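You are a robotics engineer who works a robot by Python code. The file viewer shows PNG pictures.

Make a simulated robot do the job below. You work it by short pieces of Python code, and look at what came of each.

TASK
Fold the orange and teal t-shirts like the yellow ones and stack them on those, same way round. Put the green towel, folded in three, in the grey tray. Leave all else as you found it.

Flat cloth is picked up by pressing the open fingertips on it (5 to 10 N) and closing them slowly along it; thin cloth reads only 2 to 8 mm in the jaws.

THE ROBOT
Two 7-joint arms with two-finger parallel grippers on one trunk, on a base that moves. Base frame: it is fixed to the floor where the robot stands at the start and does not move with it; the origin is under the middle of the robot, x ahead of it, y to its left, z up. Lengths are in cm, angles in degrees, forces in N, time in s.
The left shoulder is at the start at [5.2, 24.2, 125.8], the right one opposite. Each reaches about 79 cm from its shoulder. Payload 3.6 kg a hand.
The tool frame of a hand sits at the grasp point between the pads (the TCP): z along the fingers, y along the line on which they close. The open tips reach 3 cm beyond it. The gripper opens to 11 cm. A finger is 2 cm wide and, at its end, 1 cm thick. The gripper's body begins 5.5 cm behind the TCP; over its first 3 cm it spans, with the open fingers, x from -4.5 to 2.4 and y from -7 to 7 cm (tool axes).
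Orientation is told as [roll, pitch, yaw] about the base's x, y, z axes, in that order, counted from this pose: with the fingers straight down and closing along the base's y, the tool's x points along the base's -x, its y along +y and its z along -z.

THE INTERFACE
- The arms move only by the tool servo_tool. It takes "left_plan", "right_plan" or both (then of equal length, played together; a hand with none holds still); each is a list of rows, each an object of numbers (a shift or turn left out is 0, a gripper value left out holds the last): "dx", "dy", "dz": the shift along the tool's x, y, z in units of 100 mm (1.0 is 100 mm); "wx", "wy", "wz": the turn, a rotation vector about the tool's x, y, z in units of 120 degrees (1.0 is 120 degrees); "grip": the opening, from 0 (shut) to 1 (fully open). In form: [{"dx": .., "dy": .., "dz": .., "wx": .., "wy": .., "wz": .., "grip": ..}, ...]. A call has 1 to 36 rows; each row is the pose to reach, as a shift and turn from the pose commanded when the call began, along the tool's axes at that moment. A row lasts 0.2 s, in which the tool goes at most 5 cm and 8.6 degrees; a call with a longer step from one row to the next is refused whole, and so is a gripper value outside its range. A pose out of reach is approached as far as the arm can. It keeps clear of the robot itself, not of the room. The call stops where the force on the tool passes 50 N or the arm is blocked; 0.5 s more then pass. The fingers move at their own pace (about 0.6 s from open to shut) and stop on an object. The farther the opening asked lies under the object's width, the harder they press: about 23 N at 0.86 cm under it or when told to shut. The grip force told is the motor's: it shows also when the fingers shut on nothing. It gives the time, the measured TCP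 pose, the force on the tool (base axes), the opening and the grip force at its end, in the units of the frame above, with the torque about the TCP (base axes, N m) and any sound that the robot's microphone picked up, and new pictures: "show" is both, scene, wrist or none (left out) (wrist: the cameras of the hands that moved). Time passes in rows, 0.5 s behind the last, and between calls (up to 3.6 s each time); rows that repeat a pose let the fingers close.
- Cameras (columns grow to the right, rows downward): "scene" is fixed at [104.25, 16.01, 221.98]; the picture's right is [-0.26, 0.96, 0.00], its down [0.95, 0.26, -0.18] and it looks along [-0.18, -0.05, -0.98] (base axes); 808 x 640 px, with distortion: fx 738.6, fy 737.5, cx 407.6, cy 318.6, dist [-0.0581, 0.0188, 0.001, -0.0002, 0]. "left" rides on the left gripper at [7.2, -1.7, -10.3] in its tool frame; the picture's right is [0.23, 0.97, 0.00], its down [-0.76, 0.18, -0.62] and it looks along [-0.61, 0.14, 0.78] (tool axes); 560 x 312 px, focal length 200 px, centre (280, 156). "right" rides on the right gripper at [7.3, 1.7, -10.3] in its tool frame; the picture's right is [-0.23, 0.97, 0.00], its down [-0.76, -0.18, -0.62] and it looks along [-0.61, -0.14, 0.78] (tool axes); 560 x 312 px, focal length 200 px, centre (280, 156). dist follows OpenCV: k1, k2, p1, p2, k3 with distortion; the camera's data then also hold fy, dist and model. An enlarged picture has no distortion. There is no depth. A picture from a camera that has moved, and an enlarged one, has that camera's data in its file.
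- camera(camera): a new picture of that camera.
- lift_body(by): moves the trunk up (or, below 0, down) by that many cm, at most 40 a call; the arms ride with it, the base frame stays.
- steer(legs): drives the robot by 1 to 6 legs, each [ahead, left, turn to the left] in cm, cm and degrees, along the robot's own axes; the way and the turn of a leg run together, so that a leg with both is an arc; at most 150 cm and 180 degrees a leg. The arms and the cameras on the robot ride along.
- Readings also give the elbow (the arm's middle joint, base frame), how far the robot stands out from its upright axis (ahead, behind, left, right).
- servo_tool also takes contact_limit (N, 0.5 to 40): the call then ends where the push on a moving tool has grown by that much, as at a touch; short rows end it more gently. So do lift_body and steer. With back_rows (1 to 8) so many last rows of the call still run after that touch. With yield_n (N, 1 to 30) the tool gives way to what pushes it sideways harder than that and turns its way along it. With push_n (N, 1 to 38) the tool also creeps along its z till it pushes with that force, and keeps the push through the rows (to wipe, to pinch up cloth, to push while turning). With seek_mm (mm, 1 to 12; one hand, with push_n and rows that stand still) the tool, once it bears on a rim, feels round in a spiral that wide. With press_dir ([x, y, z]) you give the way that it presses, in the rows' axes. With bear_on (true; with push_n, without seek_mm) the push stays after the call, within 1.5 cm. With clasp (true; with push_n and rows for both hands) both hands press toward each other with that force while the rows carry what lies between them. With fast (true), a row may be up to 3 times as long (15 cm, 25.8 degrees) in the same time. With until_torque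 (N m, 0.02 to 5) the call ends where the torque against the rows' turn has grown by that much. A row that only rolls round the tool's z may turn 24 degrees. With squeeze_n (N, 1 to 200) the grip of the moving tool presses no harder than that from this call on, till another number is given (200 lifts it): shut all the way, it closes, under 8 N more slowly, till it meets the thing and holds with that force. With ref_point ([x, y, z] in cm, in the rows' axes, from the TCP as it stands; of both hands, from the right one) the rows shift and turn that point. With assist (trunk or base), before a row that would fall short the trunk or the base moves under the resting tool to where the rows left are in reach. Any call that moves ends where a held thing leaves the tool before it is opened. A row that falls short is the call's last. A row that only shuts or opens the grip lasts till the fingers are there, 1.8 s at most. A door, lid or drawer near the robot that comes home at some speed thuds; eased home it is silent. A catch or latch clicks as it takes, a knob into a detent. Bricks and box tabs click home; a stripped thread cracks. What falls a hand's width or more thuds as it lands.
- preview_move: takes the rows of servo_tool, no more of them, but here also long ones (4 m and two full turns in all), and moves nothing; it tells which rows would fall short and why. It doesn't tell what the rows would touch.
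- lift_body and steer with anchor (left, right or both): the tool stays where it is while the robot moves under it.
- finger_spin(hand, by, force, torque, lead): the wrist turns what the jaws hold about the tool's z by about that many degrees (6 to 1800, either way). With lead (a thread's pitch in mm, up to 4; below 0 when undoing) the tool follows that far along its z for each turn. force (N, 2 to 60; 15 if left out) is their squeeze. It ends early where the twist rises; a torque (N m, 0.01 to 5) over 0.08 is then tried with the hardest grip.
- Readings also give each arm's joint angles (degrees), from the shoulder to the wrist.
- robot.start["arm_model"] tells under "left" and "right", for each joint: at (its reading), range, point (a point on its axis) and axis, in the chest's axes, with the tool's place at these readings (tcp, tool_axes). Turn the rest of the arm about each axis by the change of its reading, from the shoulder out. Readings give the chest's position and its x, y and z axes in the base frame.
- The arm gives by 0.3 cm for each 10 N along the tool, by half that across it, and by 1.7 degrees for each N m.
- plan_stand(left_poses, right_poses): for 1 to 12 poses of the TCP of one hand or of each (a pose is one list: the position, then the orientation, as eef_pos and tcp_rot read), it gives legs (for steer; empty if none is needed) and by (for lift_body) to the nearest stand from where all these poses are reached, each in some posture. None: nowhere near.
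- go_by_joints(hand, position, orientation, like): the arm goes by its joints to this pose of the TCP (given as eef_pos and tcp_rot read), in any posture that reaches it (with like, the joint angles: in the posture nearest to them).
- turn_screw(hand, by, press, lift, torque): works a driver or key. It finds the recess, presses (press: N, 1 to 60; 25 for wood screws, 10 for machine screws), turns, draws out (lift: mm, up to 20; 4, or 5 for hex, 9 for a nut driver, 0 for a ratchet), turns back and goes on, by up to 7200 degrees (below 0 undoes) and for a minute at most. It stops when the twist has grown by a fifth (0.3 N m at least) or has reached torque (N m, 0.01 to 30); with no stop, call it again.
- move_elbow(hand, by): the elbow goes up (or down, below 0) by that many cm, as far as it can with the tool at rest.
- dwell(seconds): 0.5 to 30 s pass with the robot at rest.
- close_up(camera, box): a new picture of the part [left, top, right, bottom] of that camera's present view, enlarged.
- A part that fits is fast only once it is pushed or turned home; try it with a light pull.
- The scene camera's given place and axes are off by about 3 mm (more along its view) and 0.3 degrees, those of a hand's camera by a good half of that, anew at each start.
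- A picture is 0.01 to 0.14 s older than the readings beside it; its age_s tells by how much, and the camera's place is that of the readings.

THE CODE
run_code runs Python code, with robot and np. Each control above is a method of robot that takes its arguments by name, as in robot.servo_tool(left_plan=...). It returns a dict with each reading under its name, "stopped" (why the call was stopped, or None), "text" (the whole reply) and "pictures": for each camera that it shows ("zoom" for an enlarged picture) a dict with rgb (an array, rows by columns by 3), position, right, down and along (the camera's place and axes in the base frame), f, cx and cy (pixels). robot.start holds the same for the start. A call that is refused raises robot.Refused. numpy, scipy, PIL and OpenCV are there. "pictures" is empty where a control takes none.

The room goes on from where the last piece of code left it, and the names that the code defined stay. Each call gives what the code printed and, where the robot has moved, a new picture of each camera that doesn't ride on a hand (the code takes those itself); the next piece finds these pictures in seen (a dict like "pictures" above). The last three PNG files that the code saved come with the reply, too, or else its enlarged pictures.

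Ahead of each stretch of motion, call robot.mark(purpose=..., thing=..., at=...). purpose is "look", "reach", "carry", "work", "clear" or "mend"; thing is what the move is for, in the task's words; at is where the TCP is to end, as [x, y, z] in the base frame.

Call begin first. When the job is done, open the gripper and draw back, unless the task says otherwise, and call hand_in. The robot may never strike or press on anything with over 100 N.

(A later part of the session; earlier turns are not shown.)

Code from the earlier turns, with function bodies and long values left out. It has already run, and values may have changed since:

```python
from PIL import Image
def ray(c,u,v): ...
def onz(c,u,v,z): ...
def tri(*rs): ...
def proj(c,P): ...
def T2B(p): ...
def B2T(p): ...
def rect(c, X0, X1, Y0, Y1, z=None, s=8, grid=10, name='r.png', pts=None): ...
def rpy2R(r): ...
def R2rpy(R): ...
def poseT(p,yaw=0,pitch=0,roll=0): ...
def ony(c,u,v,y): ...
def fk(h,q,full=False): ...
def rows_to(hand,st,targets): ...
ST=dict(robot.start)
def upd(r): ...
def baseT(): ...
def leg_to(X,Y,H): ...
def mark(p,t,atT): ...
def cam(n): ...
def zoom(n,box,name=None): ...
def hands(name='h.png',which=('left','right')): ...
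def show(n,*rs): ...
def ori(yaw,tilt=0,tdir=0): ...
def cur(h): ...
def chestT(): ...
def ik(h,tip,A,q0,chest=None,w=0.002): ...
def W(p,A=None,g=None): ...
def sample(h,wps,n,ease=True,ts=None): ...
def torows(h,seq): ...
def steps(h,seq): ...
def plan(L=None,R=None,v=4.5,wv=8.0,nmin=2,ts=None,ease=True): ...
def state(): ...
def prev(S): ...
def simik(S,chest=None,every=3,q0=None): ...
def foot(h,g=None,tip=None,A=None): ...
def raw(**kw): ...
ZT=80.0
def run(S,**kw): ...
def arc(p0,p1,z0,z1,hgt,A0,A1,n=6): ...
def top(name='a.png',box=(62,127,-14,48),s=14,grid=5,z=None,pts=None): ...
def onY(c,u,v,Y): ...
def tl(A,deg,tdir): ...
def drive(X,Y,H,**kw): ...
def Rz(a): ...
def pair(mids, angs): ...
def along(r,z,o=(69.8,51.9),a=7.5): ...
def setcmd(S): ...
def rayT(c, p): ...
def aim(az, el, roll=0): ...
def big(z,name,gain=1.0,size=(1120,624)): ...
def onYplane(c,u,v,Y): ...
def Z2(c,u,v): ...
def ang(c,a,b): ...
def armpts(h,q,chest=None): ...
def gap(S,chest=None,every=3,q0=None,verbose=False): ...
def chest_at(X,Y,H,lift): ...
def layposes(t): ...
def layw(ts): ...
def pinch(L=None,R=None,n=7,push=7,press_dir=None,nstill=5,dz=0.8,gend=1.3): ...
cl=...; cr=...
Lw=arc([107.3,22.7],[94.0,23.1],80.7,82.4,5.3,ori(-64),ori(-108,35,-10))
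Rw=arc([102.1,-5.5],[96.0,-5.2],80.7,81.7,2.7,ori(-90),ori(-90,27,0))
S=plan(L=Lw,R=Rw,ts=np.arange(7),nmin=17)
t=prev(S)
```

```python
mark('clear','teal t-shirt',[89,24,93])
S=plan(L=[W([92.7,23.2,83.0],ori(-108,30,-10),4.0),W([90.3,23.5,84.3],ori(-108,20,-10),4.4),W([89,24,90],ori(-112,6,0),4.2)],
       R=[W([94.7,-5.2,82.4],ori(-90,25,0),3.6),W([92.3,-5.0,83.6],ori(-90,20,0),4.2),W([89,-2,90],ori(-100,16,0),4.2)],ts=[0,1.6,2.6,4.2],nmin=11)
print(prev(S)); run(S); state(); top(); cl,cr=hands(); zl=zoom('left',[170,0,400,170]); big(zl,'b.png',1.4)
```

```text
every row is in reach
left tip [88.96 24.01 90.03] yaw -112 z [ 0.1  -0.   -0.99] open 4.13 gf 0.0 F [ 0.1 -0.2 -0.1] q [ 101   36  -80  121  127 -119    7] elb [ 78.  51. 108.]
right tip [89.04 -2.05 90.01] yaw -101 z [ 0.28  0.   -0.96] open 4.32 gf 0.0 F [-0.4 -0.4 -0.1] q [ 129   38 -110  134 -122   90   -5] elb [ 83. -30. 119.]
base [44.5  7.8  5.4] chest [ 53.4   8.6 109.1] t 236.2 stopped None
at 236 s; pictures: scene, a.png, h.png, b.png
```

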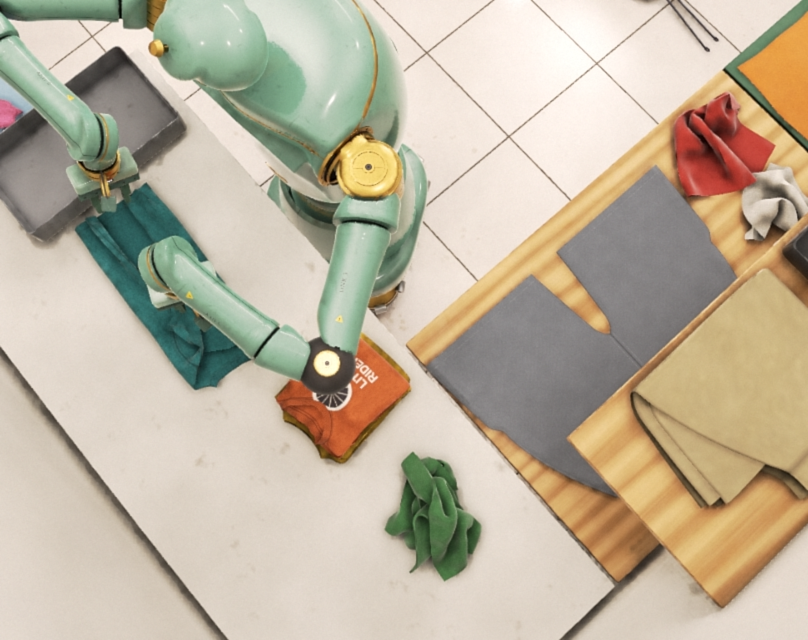

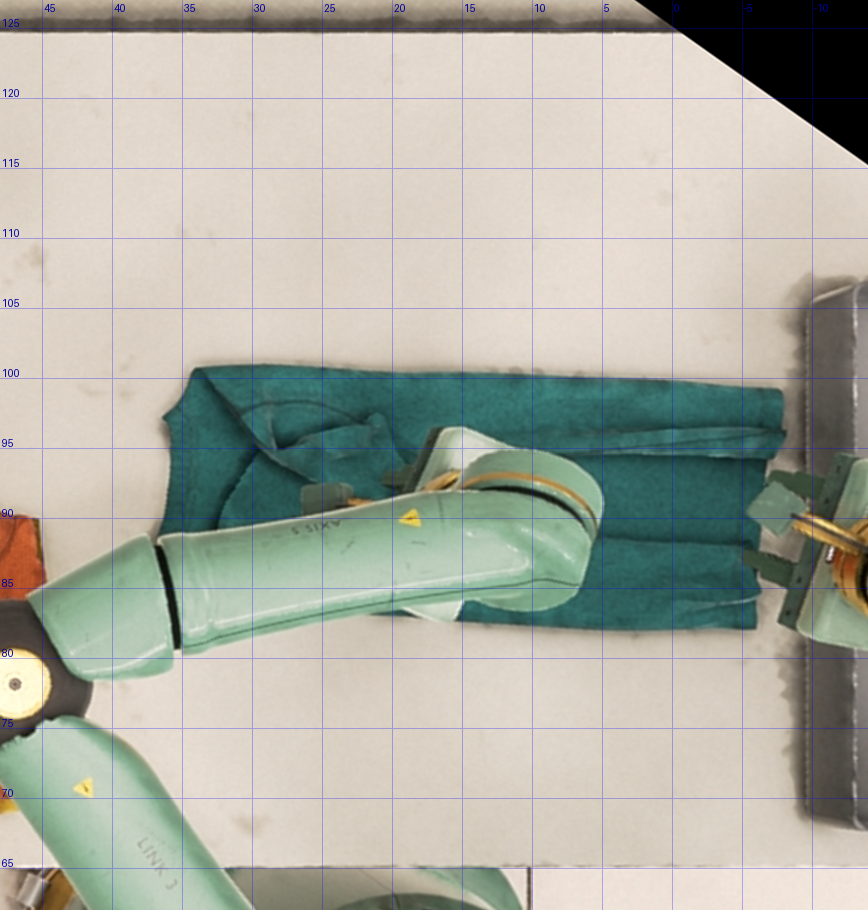

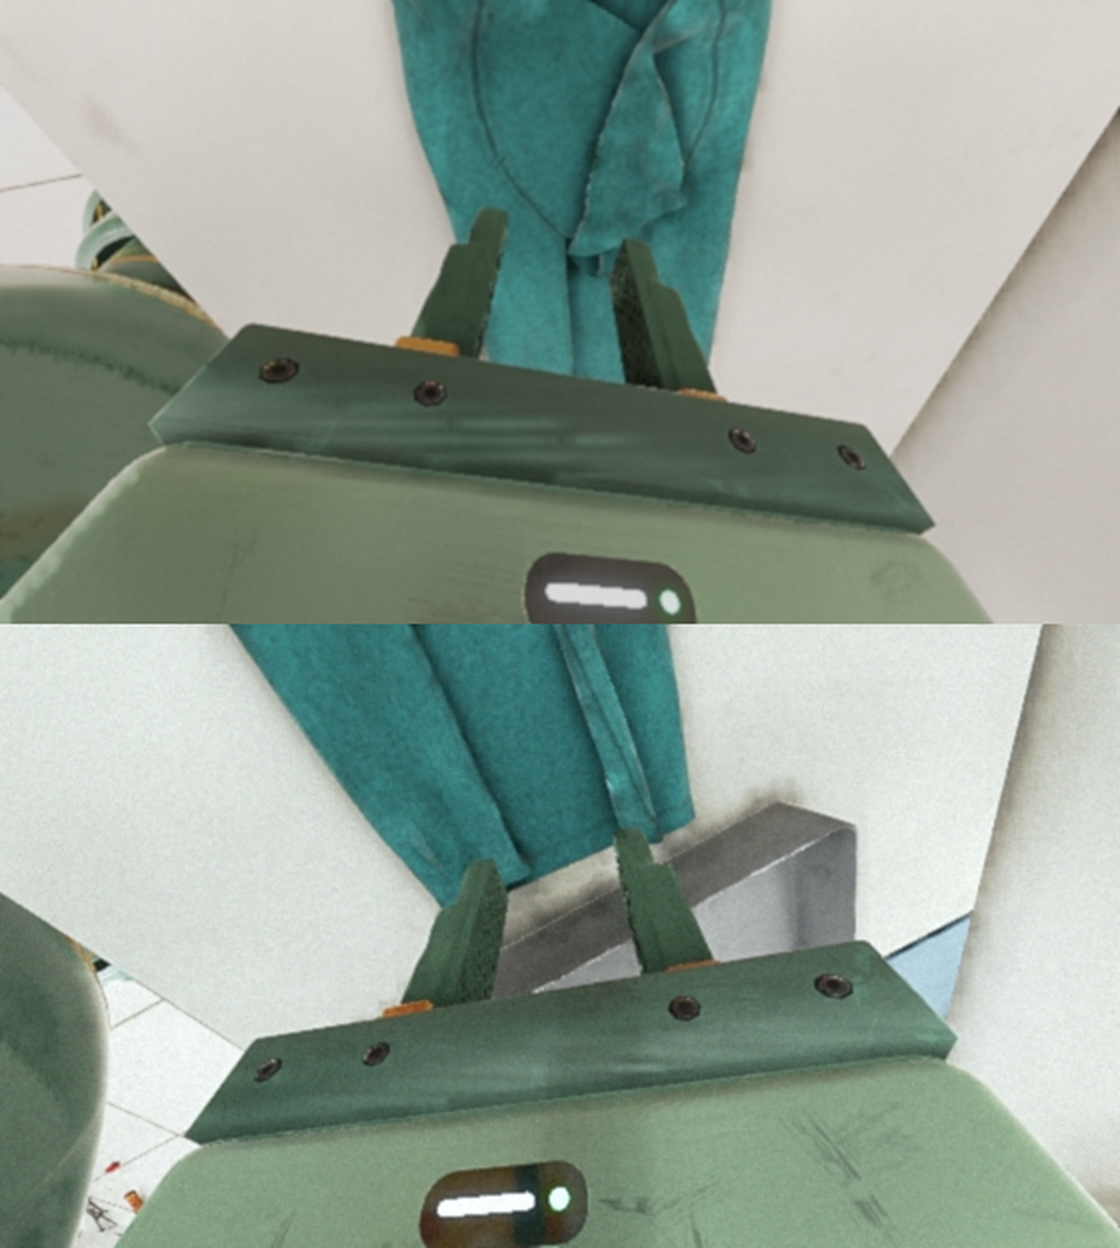

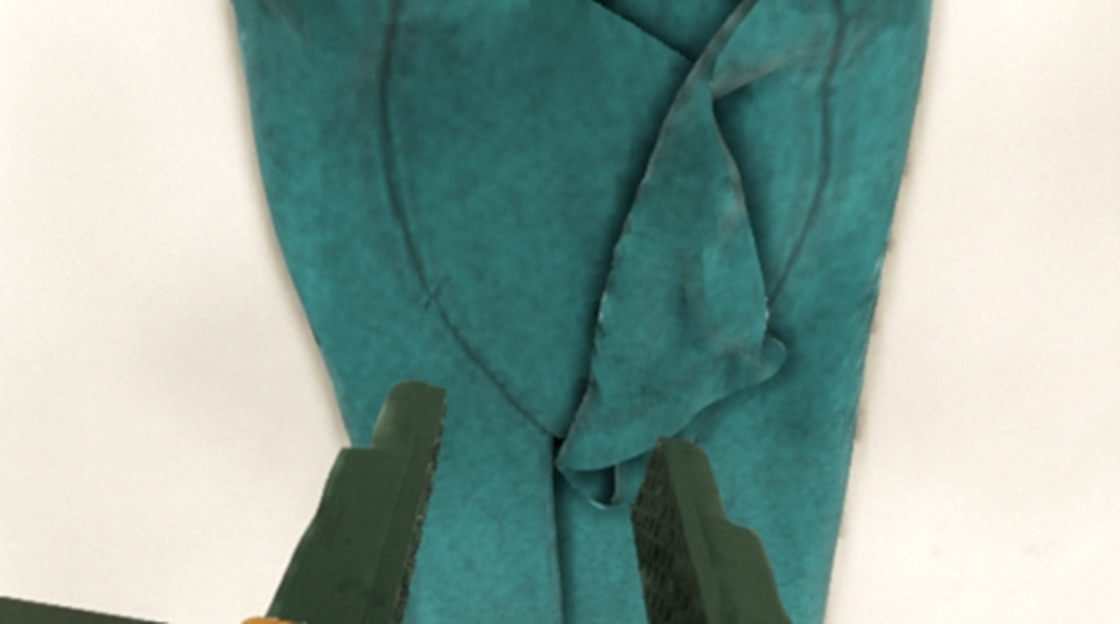

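```python
mark('reach','teal t-shirt',[99.2,32.3,86])
drive(43.5,18.5,0); state()
AL=ori(177);AR=ori(177,15,0)
AL=ori(-183);AR=ori(-183,15,0)
S=plan(L=[W([97,33,89],ori(-155),3.8),W([99.2,32.5,84.5],AL,3.8)],R=[W([86.5,23,89.5],ori(-155,15,0),3.8),W([86.3,32.3,84.8],AR,3.8)])
t=prev(S); print(t,gap(S))
if 'every' in t:
    run(S); state(); cl,cr=hands()
    rect(cl,90,108,23,41,z=ZT+.5,s=30,grid=2,name='a.png',pts=foot('left'))
    rect(cr,79,97,23,41,z=ZT+.5,s=30,grid=2,name='b.png',pts=foot('right'));
```

```text
drive -> [43.6 17.8 -0.3] None []
left tip [89.31 30.18 90.03] yaw -117 z [ 0.11 -0.01 -0.99] open 4.13 gf 0.1 F [ 0.2 -0.2 -0.4] q [ 101   36  -80  121  127 -119    7] elb [ 81.  58. 108.]
right tip [86.99  4.29 90.01] yaw -106 z [ 0.28 -0.02 -0.96] open 4.32 gf 0.1 F [-0.5 -0.2 -0.2] q [ 129   38 -111  134 -122   90   -5] elb [ 79. -23. 119.]
base [43.6 17.8 -0.3] chest [ 52.5  18.2 109.2] t 237.7 stopped None
every row is in reach [10.5, 7.1, 4.3, 2.1, 1.9, 1.9]
left tip [99.2 32.5 84.5] yaw 177 z [-0.01  0.   -1.  ] open 3.84 gf 0.0 F [ 0.1 -0.  -0.2] q [  83   27  -63   92  122 -136  -75] elb [82. 54. 99.]
right tip [86.27 32.25 84.76] yaw 177 z [ 0.26  0.   -0.97] open 3.72 gf 0.0 F [-0.2 -0.   0. ] q [ 108  -13  -98   90 -133  102   76] elb [ 84.   4. 110.]
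base [43.6 17.8 -0.3] chest [ 52.5  18.2 109.2] t 240.7 stopped None
at 241 s; pictures: scene, h.png, a.png, b.png
```

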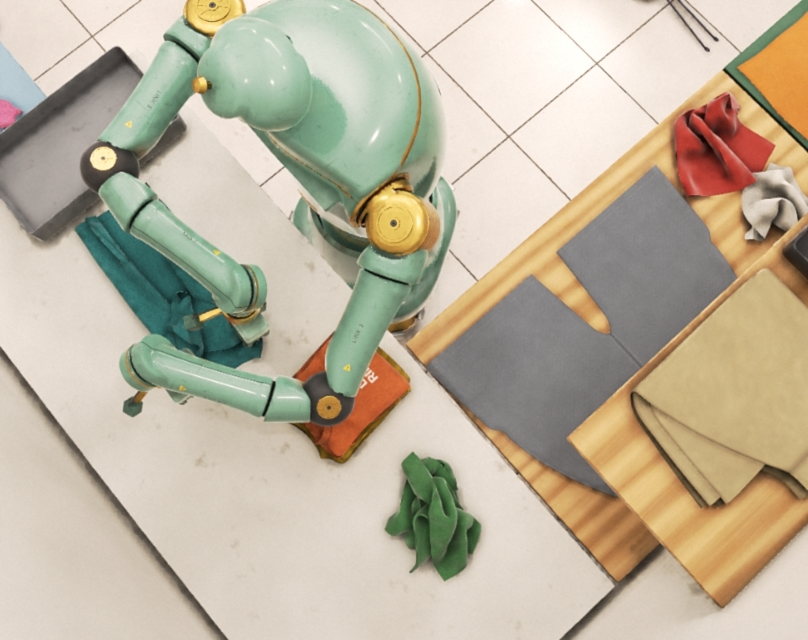

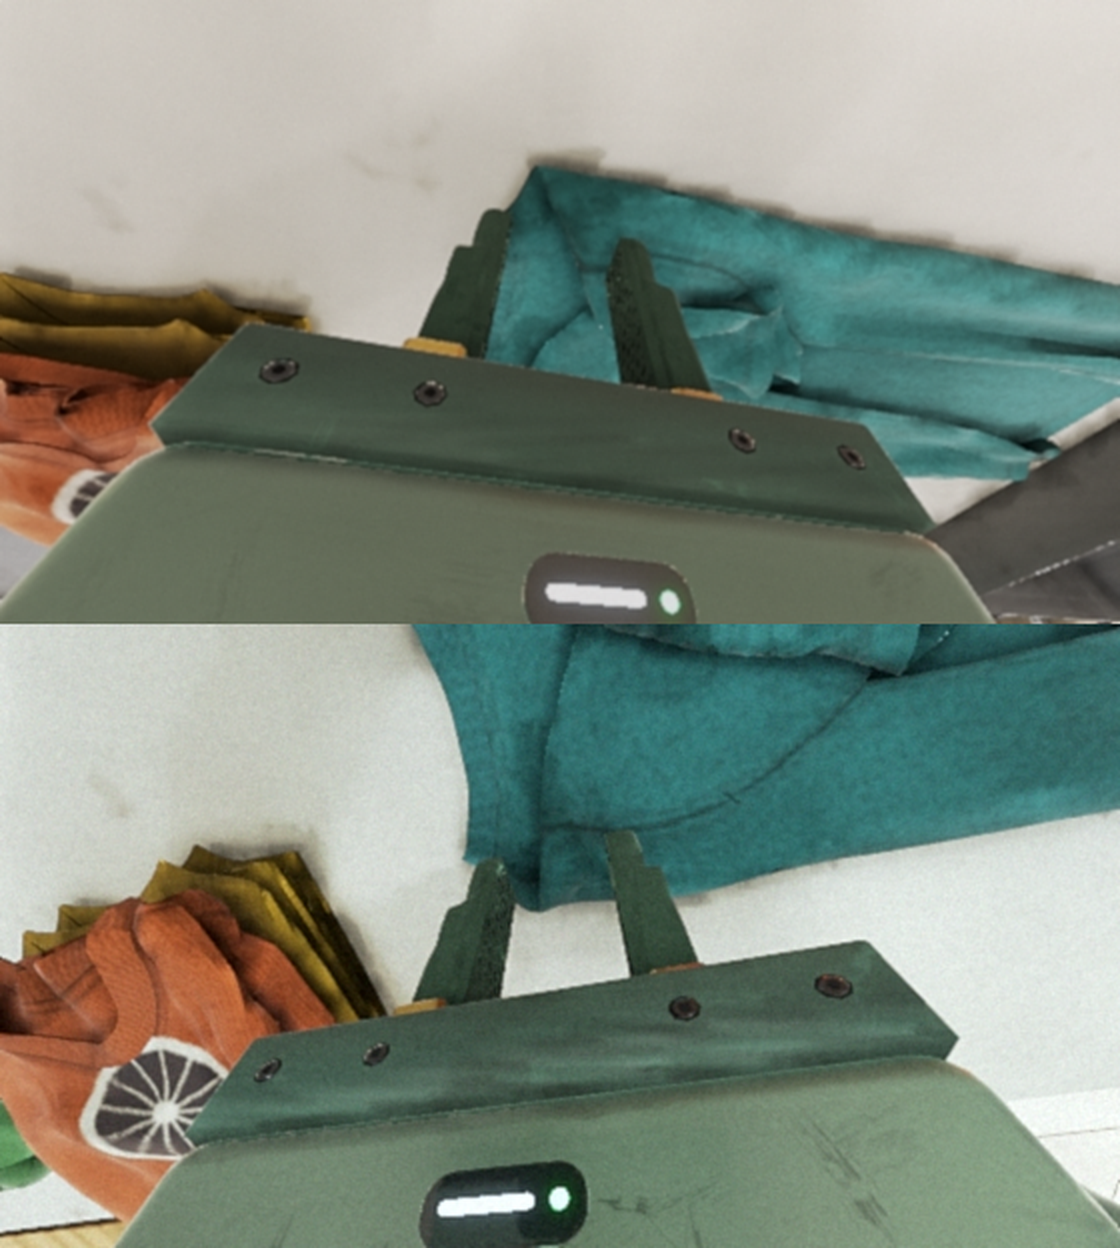

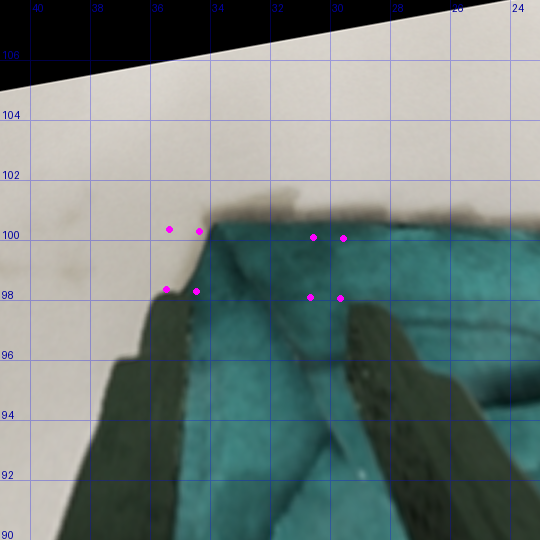

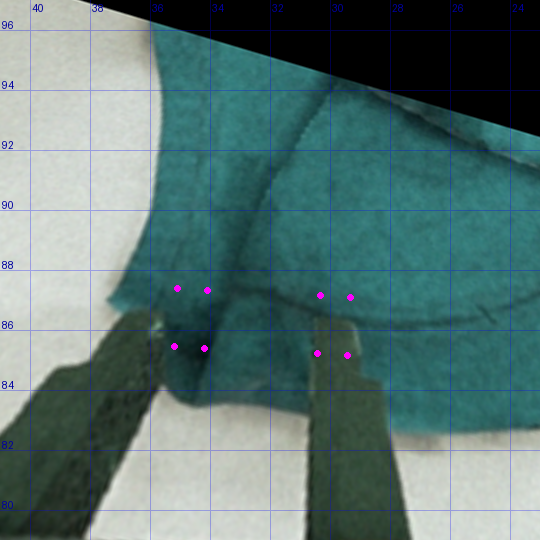

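```python
S=plan(L=[W([99.1,32.2,81.5],tl(AL,2.5,-90),3.8)],R=[W([85.4,32.9,81.9],tl(AR,2.5,-90),3.8)],nmin=4)
print(prev(S)); run(S); pinch(L=(0,0.9),R=(0,0.9),dz=0.7,nstill=6,n=4); state()
mark('work','teal t-shirt',[99,35.5,88])
pl=cur('left')[0];pr=cur('right')[0]
S=plan(L=[W(pl+[0,0.6,1.4],AL),W([pl[0]+.1,pl[1]+2.2,85],AL)],R=[W(pr+[0,0.6,1.3],AR),W([pr[0],pr[1]+2.2,85.2],AR)],nmin=7,ts=[0,1,2])
print(prev(S)); run(S); state(); hands(); top();
```

```text
every row is in reach
left tip [99.1  32.9  80.11] yaw 177 z [ 0.01 -0.05 -1.  ] open 0.67 gf 6.8 F [-0.5 -1.9  6.9] q [  74   28  -58   92  111 -130  -83] elb [80. 55. 96.]
right tip [85.6  33.74 80.64] yaw 177 z [ 0.26 -0.05 -0.96] open 0.65 gf 8.1 F [ 0.3 -0.9  6.5] q [ 104  -19 -103   84 -134  101   76] elb [ 83.   7. 108.]
base [43.6 17.8 -0.3] chest [ 52.4  18.1 109.2] t 244.8 stopped None
every row is in reach
left tip [99.23 35.27 84.65] yaw 177 z [-0.    0.01 -1.  ] open 0.26 gf 22.8 F [-0.4 -0.4 -0.4] q [  83   31  -62   93  122 -135  -78] elb [ 81.  56. 100.]
right tip [85.67 36.01 84.89] yaw 177 z [ 0.25  0.01 -0.97] open 0.48 gf 23.2 F [ 0.1 -0.4 -0.2] q [ 108  -20  -98   82 -132  102   74] elb [ 83.   7. 110.]
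base [43.6 17.8 -0.3] chest [ 52.5  18.2 109.2] t 246.6 stopped None
at 247 s; pictures: scene, h.png, a.png
```

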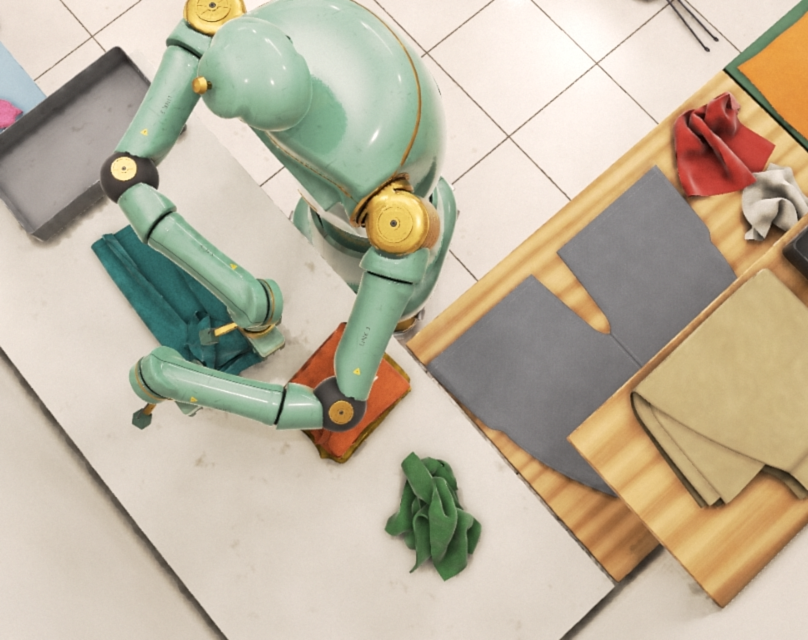

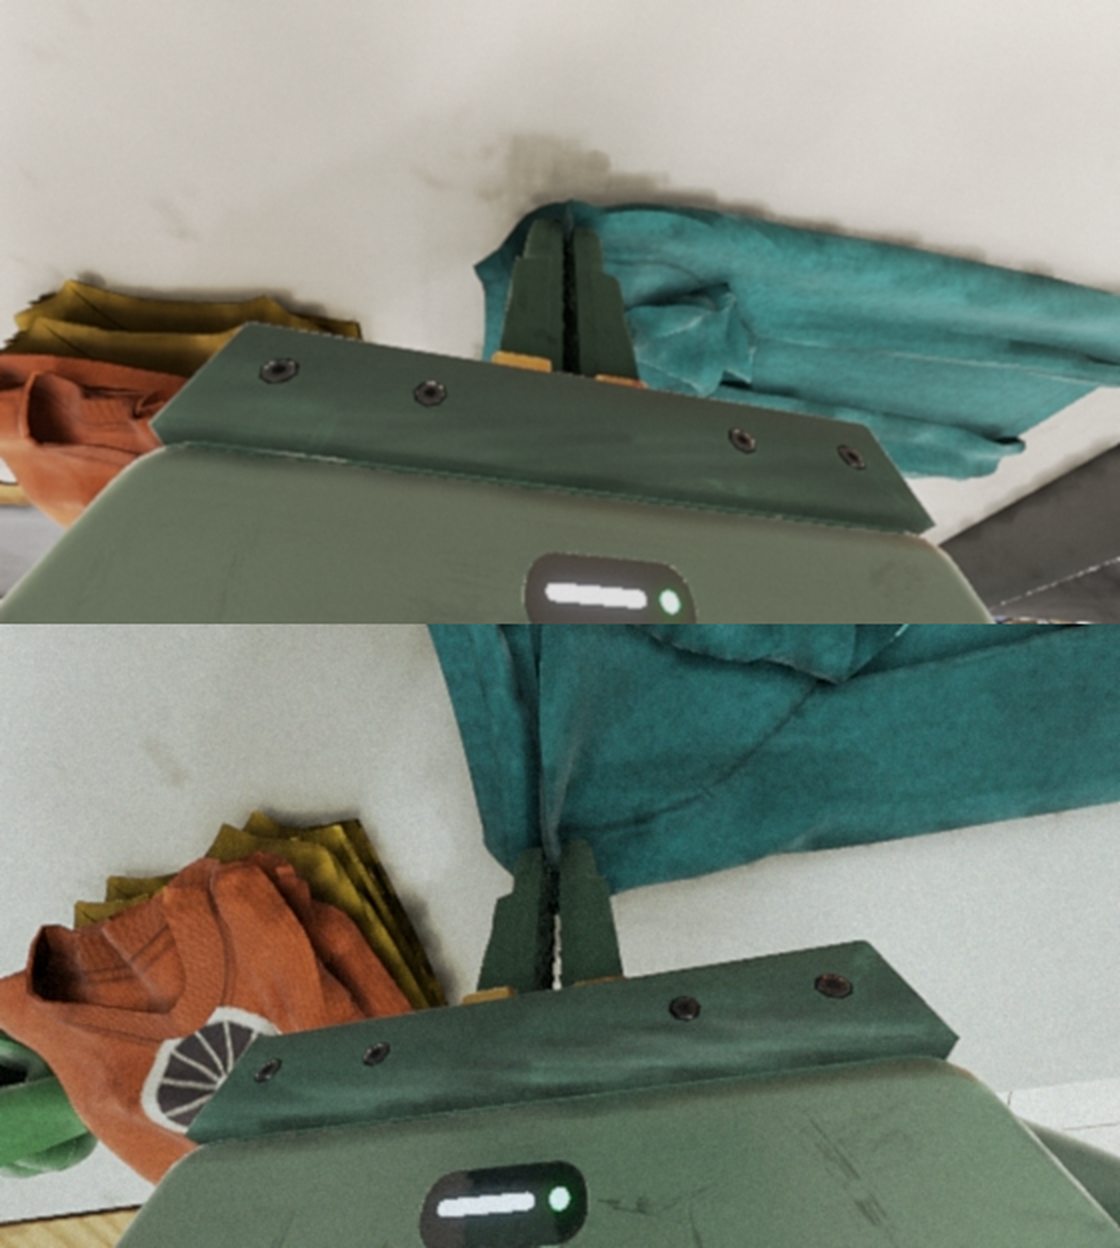

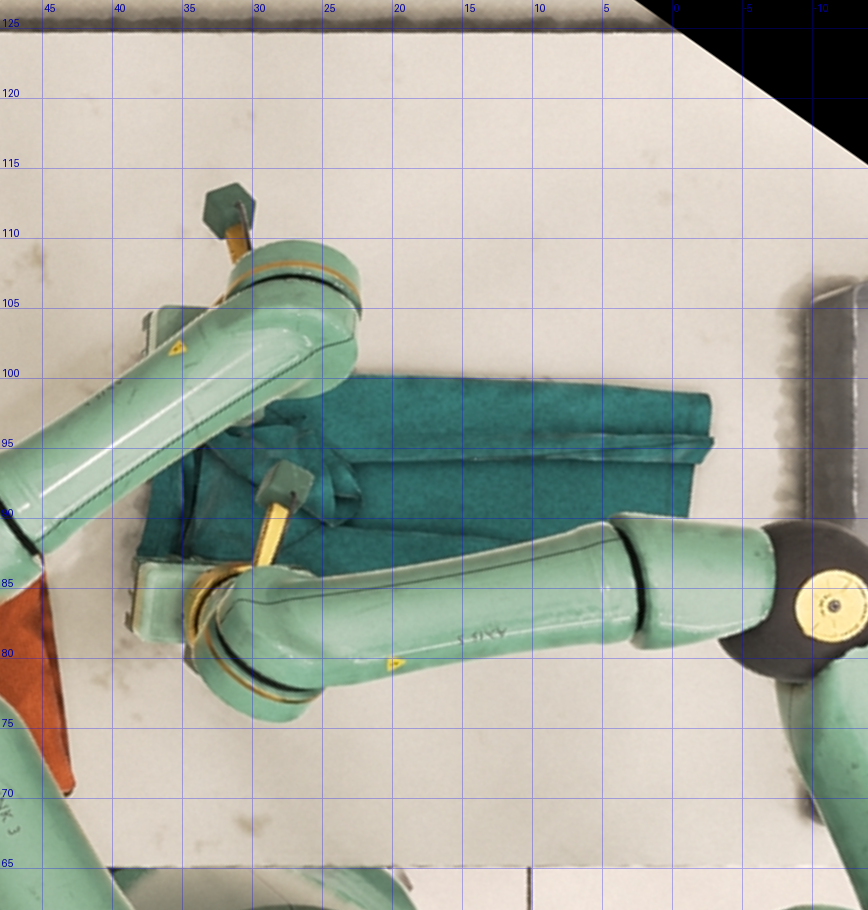

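```python
state()
```

```text
left tip [99.23 35.27 84.65] yaw 177 z [-0.    0.01 -1.  ] open 0.26 gf 22.8 F [-0.4 -0.4 -0.4] q [  83   31  -62   93  122 -135  -78] elb [ 81.  56. 100.]
right tip [85.67 36.01 84.89] yaw 177 z [ 0.25  0.01 -0.97] open 0.48 gf 23.2 F [ 0.1 -0.4 -0.2] q [ 108  -20  -98   82 -132  102   74] elb [ 83.   7. 110.]
base [43.6 17.8 -0.3] chest [ 52.5  18.2 109.2] t 246.6 stopped None
at 247 s; pictures: none, as the robot has not moved
```

```python
zc=top('a.png',box=(62,127,-14,70),s=12)
cs=hands('h.png')
c=cam('scene'); Image.fromarray(c['rgb']).save('s.png')
```

```text
at 247 s; pictures: a.png, h.png, s.png
```

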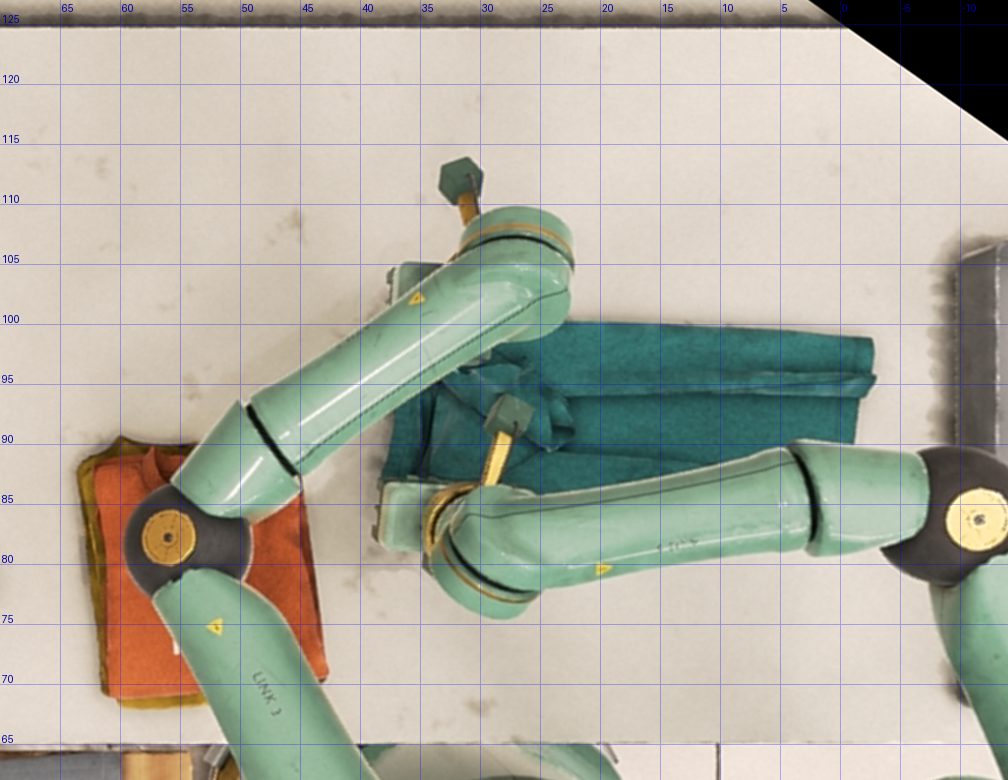

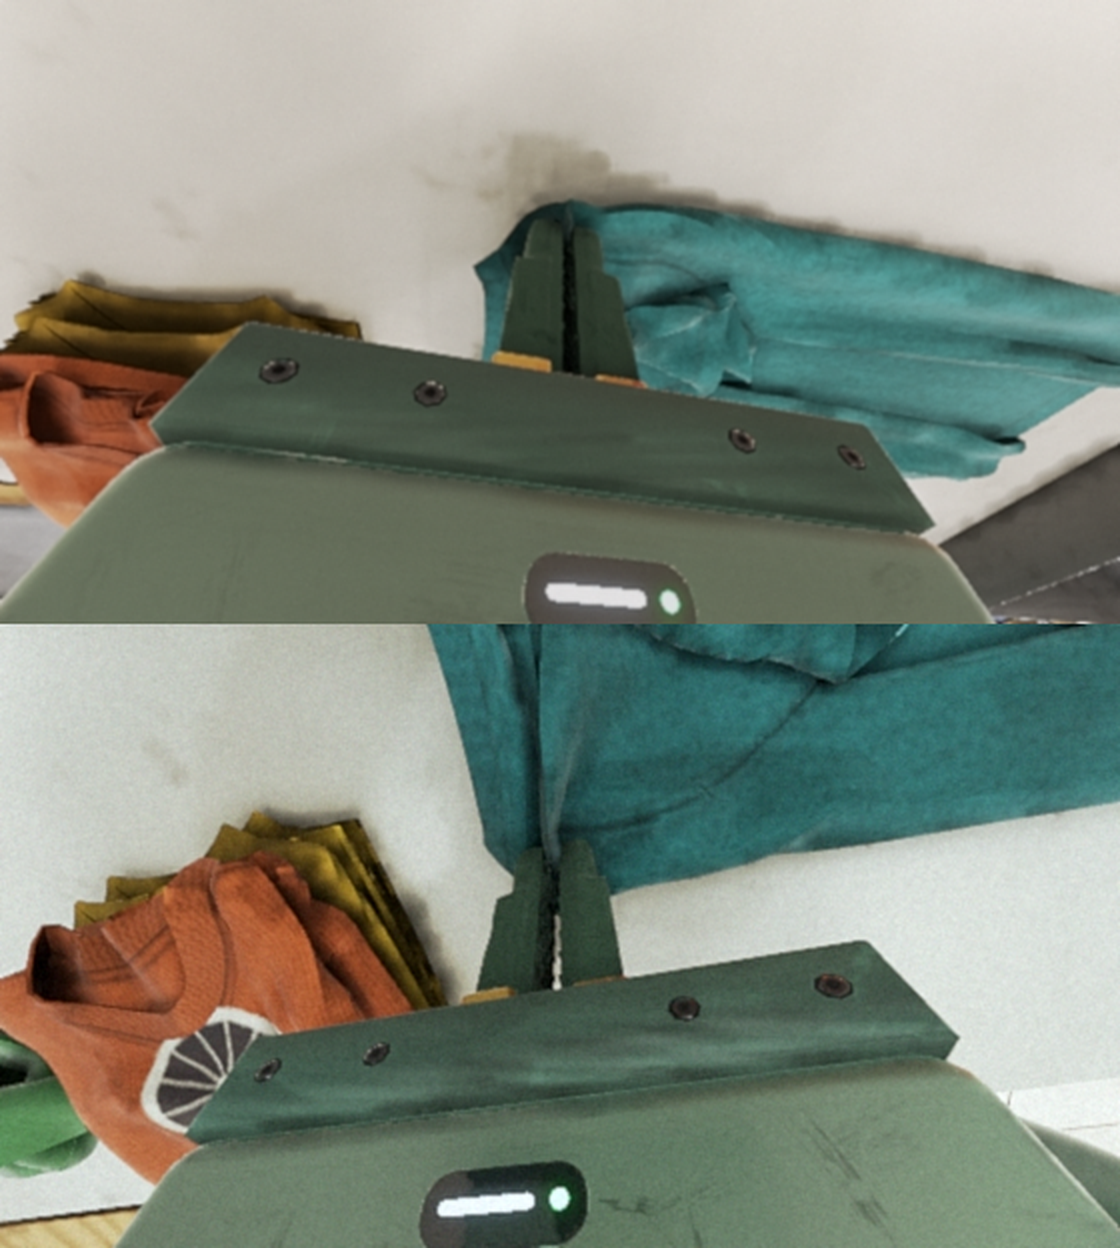

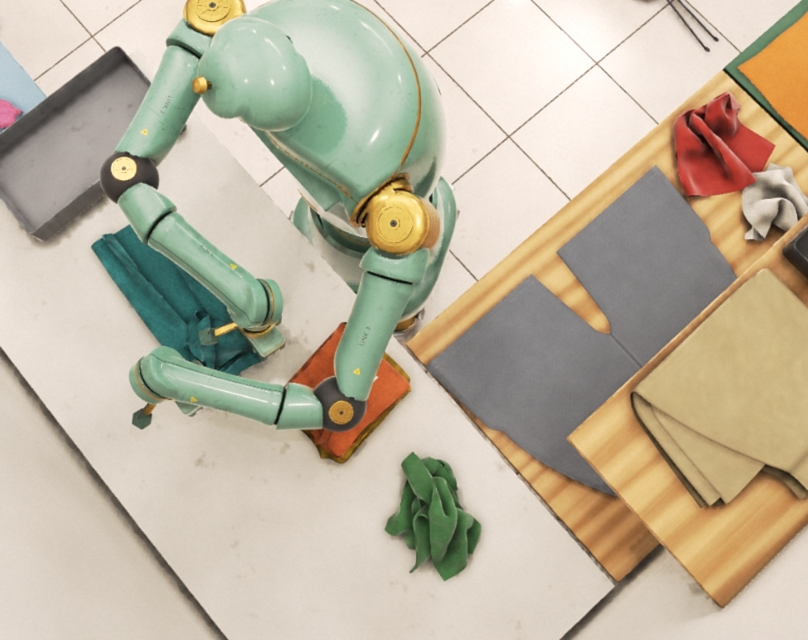

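```python
AL=ori(-183);AR=ori(-183,15,0)
S1=plan(L=[W((99.1,31,89.5),tl(AL,4,90)),W((98.8,25.5,94),tl(AL,9,90))],R=[W((85.5,31.9,89.7),tl(AR,4,90)),W((85.3,26.6,94.2),tl(AR,9,90))],v=3.0)
print(len(S1['left'])); print(prev(S1)); simik(S1); print(gap(S1))
import copy
ST_save=copy.deepcopy(ST)
ch=chest_at(43.6,6.3,0,-17); print(ch[0], chestT()[0])
for h,pts,A in (('left',[(98.8,14,94,9),(98.2,9,91,14),(97.8,4.5,86.8,19),(97.4,0.8,82.5,23)],AL),('right',[(85.3,15.1,94.2,9),(84.7,10.4,91.2,15),(84.3,6.2,87,21),(83.9,2.7,82.7,26)],AR)):
    q=ST[h+'_joint angles']
    for x,y,z,t in pts:
        q,ep,ea,el=ik(h,np.array([x,y,z]),tl(A,t,90),q,ch); print(h,(x,y,z),q.round(0),'%.1f %.1f'%(ep,ea),el.round(0))
```

```text
7
every row is in reach
l 0 [99. 35. 85.] [  84   31  -63   93  123 -136  -76] err 0.0 0.0 elb [ 81.  56. 100.]
l 3 [99. 30. 91.] [  97   23  -73   88  134 -139  -66] err 0.0 0.0 elb [ 84.  52. 106.]
l 6 [99. 26. 94.] [ 106   14  -79   81  141 -142  -61] err 0.0 0.0 elb [ 85.  47. 110.]
r 0 [86. 36. 85.] [ 108  -19  -97   83 -132  102   74] err 0.0 0.0 elb [ 83.   7. 110.]
r 3 [85. 31. 91.] [ 113   -7  -91   99 -131  104   77] err 0.0 0.0 elb [ 85.   0. 113.]
r 6 [85. 27. 94.] [ 114    4  -86  110 -129  105   78] err 0.0 0.0 elb [ 85.  -5. 114.]
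[2.3, 2.4, 2.2, 2.2]
[ 52.93571429   6.3        109.        ] [ 52.48410775  18.17276075 109.17      ]
left (98.8, 14, 94) [ 107.   15.  -80.   83.  142. -141.  -61.] 0.0 0.0 [ 86.  36. 110.]
left (98.2, 9, 91) [ 105.    4.  -84.   75.  139. -141.  -58.] 0.0 0.0 [ 86.  30. 109.]
left (97.8, 4.5, 86.8) [ 101.   -8.  -87.   63.  134. -141.  -59.] 0.0 0.0 [ 85.  23. 107.]
left (97.4, 0.8, 82.5) [  96.  -20.  -89.   46.  125. -139.  -65.] 0.0 0.0 [ 83.  17. 104.]
right (85.3, 15.1, 94.2) [ 115.    3.  -86.  110. -130.  106.   79.] 0.0 0.0 [ 86. -17. 114.]
right (84.7, 10.4, 91.2) [ 108.   15.  -86.  124. -135.  100.   84.] 0.0 0.0 [ 86. -23. 110.]
right (84.3, 6.2, 87) [  99.   28.  -89.  134. -142.   92.   86.] 0.0 0.0 [ 84. -30. 106.]
right (83.9, 2.7, 82.7) [  90.   40.  -91.  138. -149.   82.   86.] 0.0 0.0 [ 80. -36. 102.]
at 247 s; pictures: scene
```

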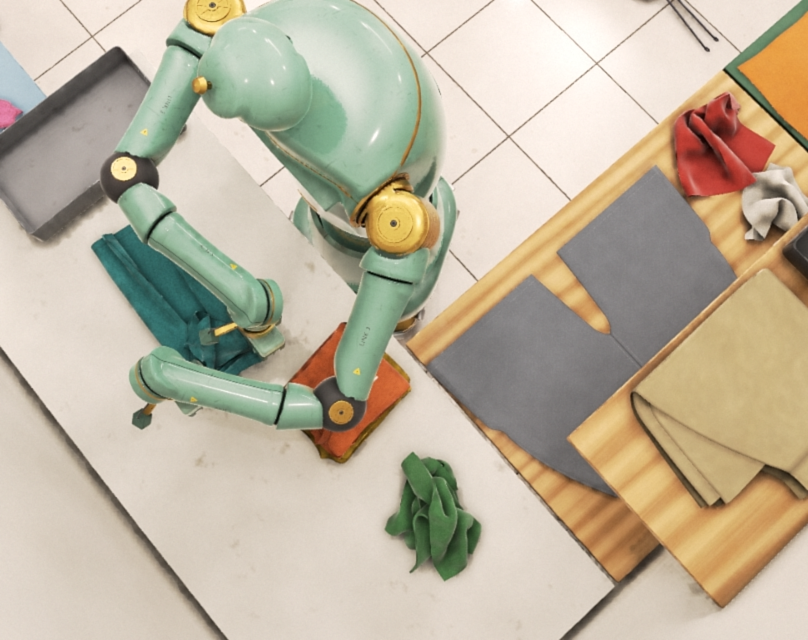

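```python
mark('work','teal t-shirt',(97.4,0.8,85.5))
run(S1); 
drive(43.6,6.3,0)
state()
zc=top('a.png',box=(62,127,-14,70),s=12)
cs=hands('h.png')
```

```text
drive -> [43.6  6.2 -0.1] None []
left tip [98.79 13.98 94.01] yaw 177 z [-0.    0.15 -0.99] open 0.26 gf 23.4 F [-0.4 -0.4 -0.4] q [ 107   14  -80   82  141 -139  -63] elb [ 85.  36. 111.]
right tip [85.27 15.06 94.28] yaw 177 z [ 0.26  0.15 -0.95] open 0.48 gf 22.7 F [ 0.2 -0.7  0.1] q [ 115    4  -86  110 -129  105   79] elb [ 85. -17. 114.]
base [43.6  6.2 -0.1] chest [ 52.5   6.5 109.2] t 250.0 stopped None
at 251 s; pictures: scene, a.png, h.png
```

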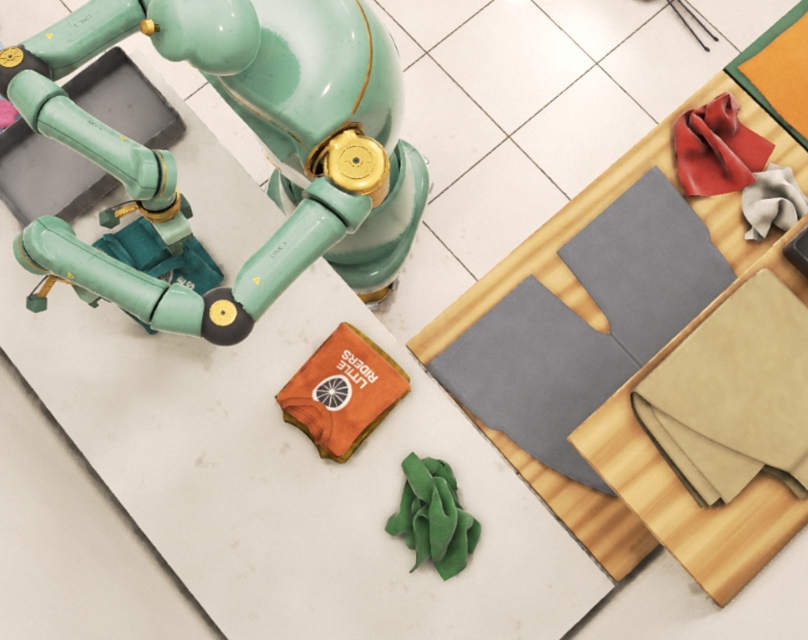

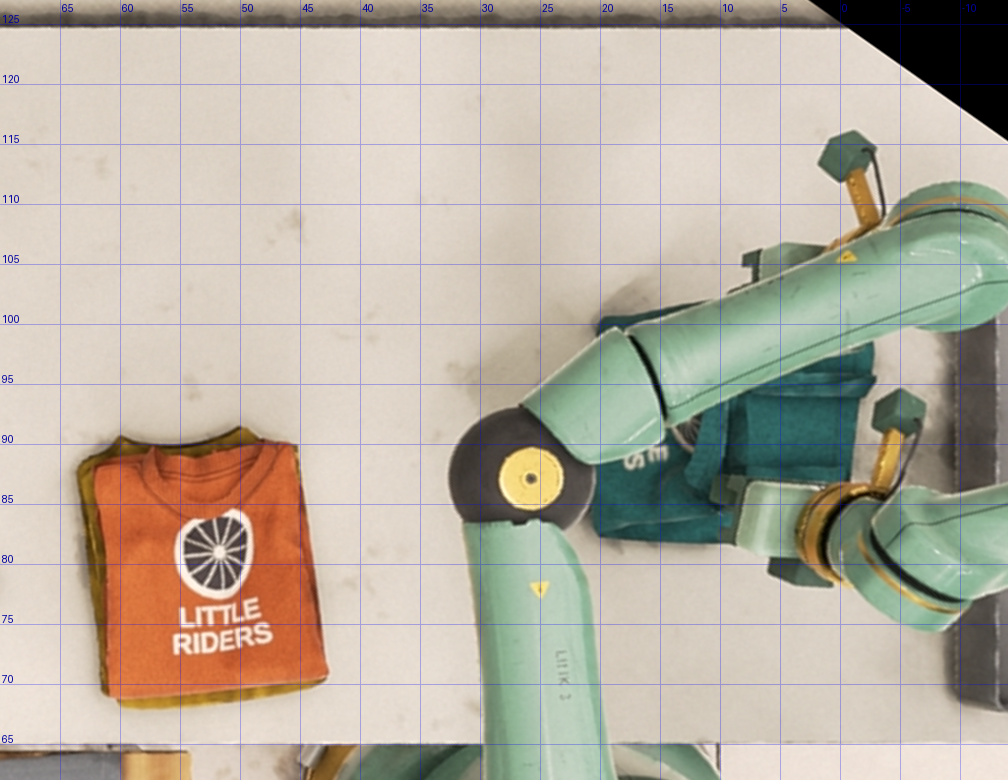

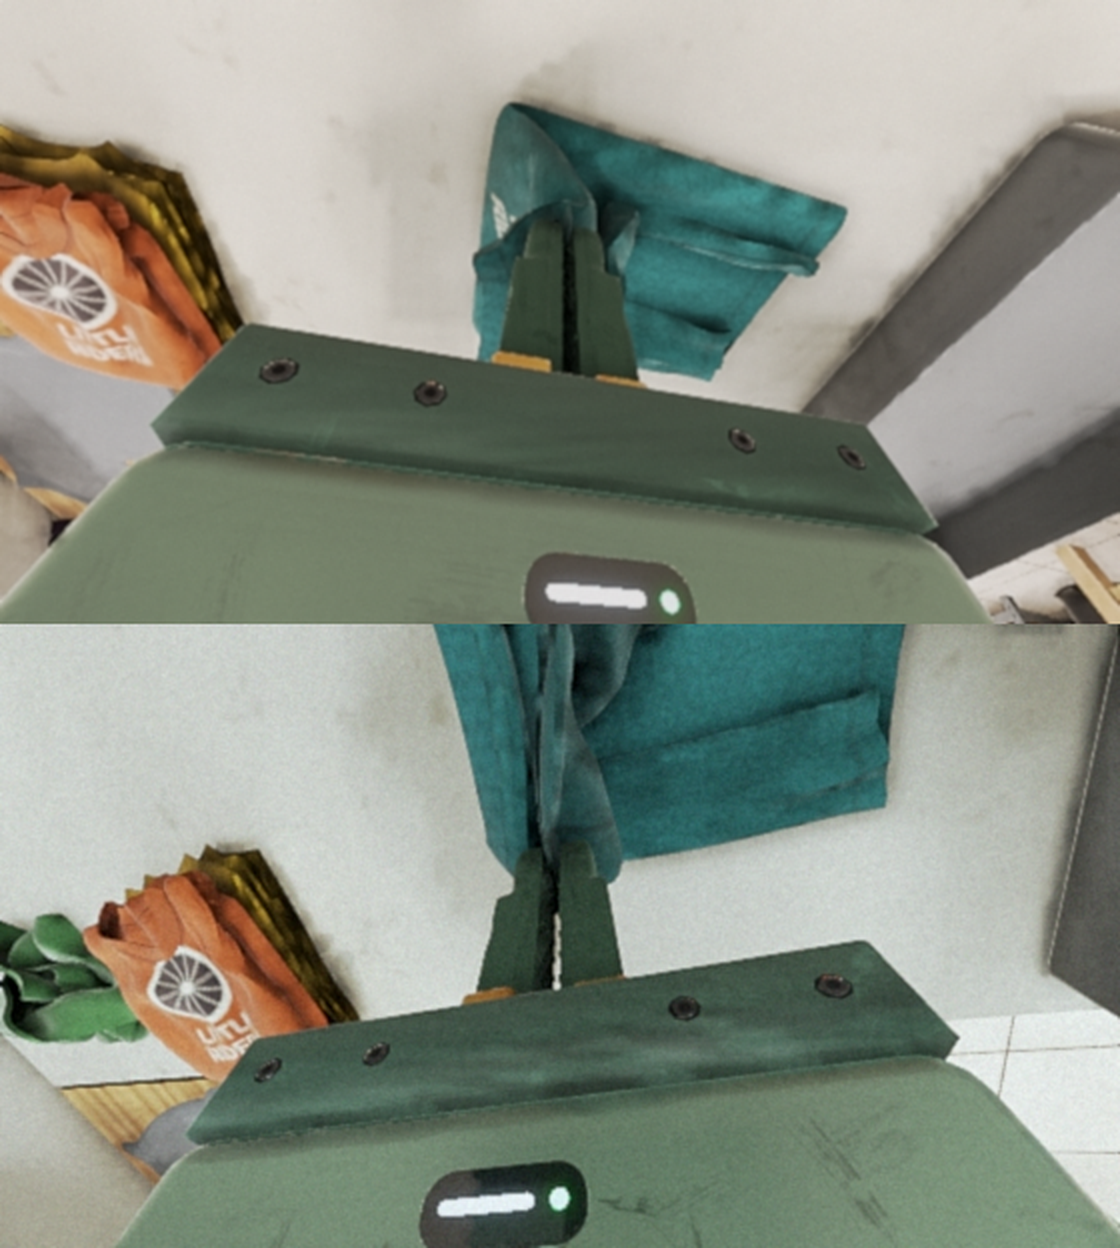

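```python
z=zoom('left',(210,30,450,200)); big(z,'l.png',1.3,(1120,793))
z=zoom('right',(200,0,470,160)); big(z,'r.png',1.4,(1120,664))
z=zoom('scene',(70,190,250,350)); big(z,'s.png',1.3,(1080,960))
```

```text
at 251 s; pictures: l.png, r.png, s.png
```

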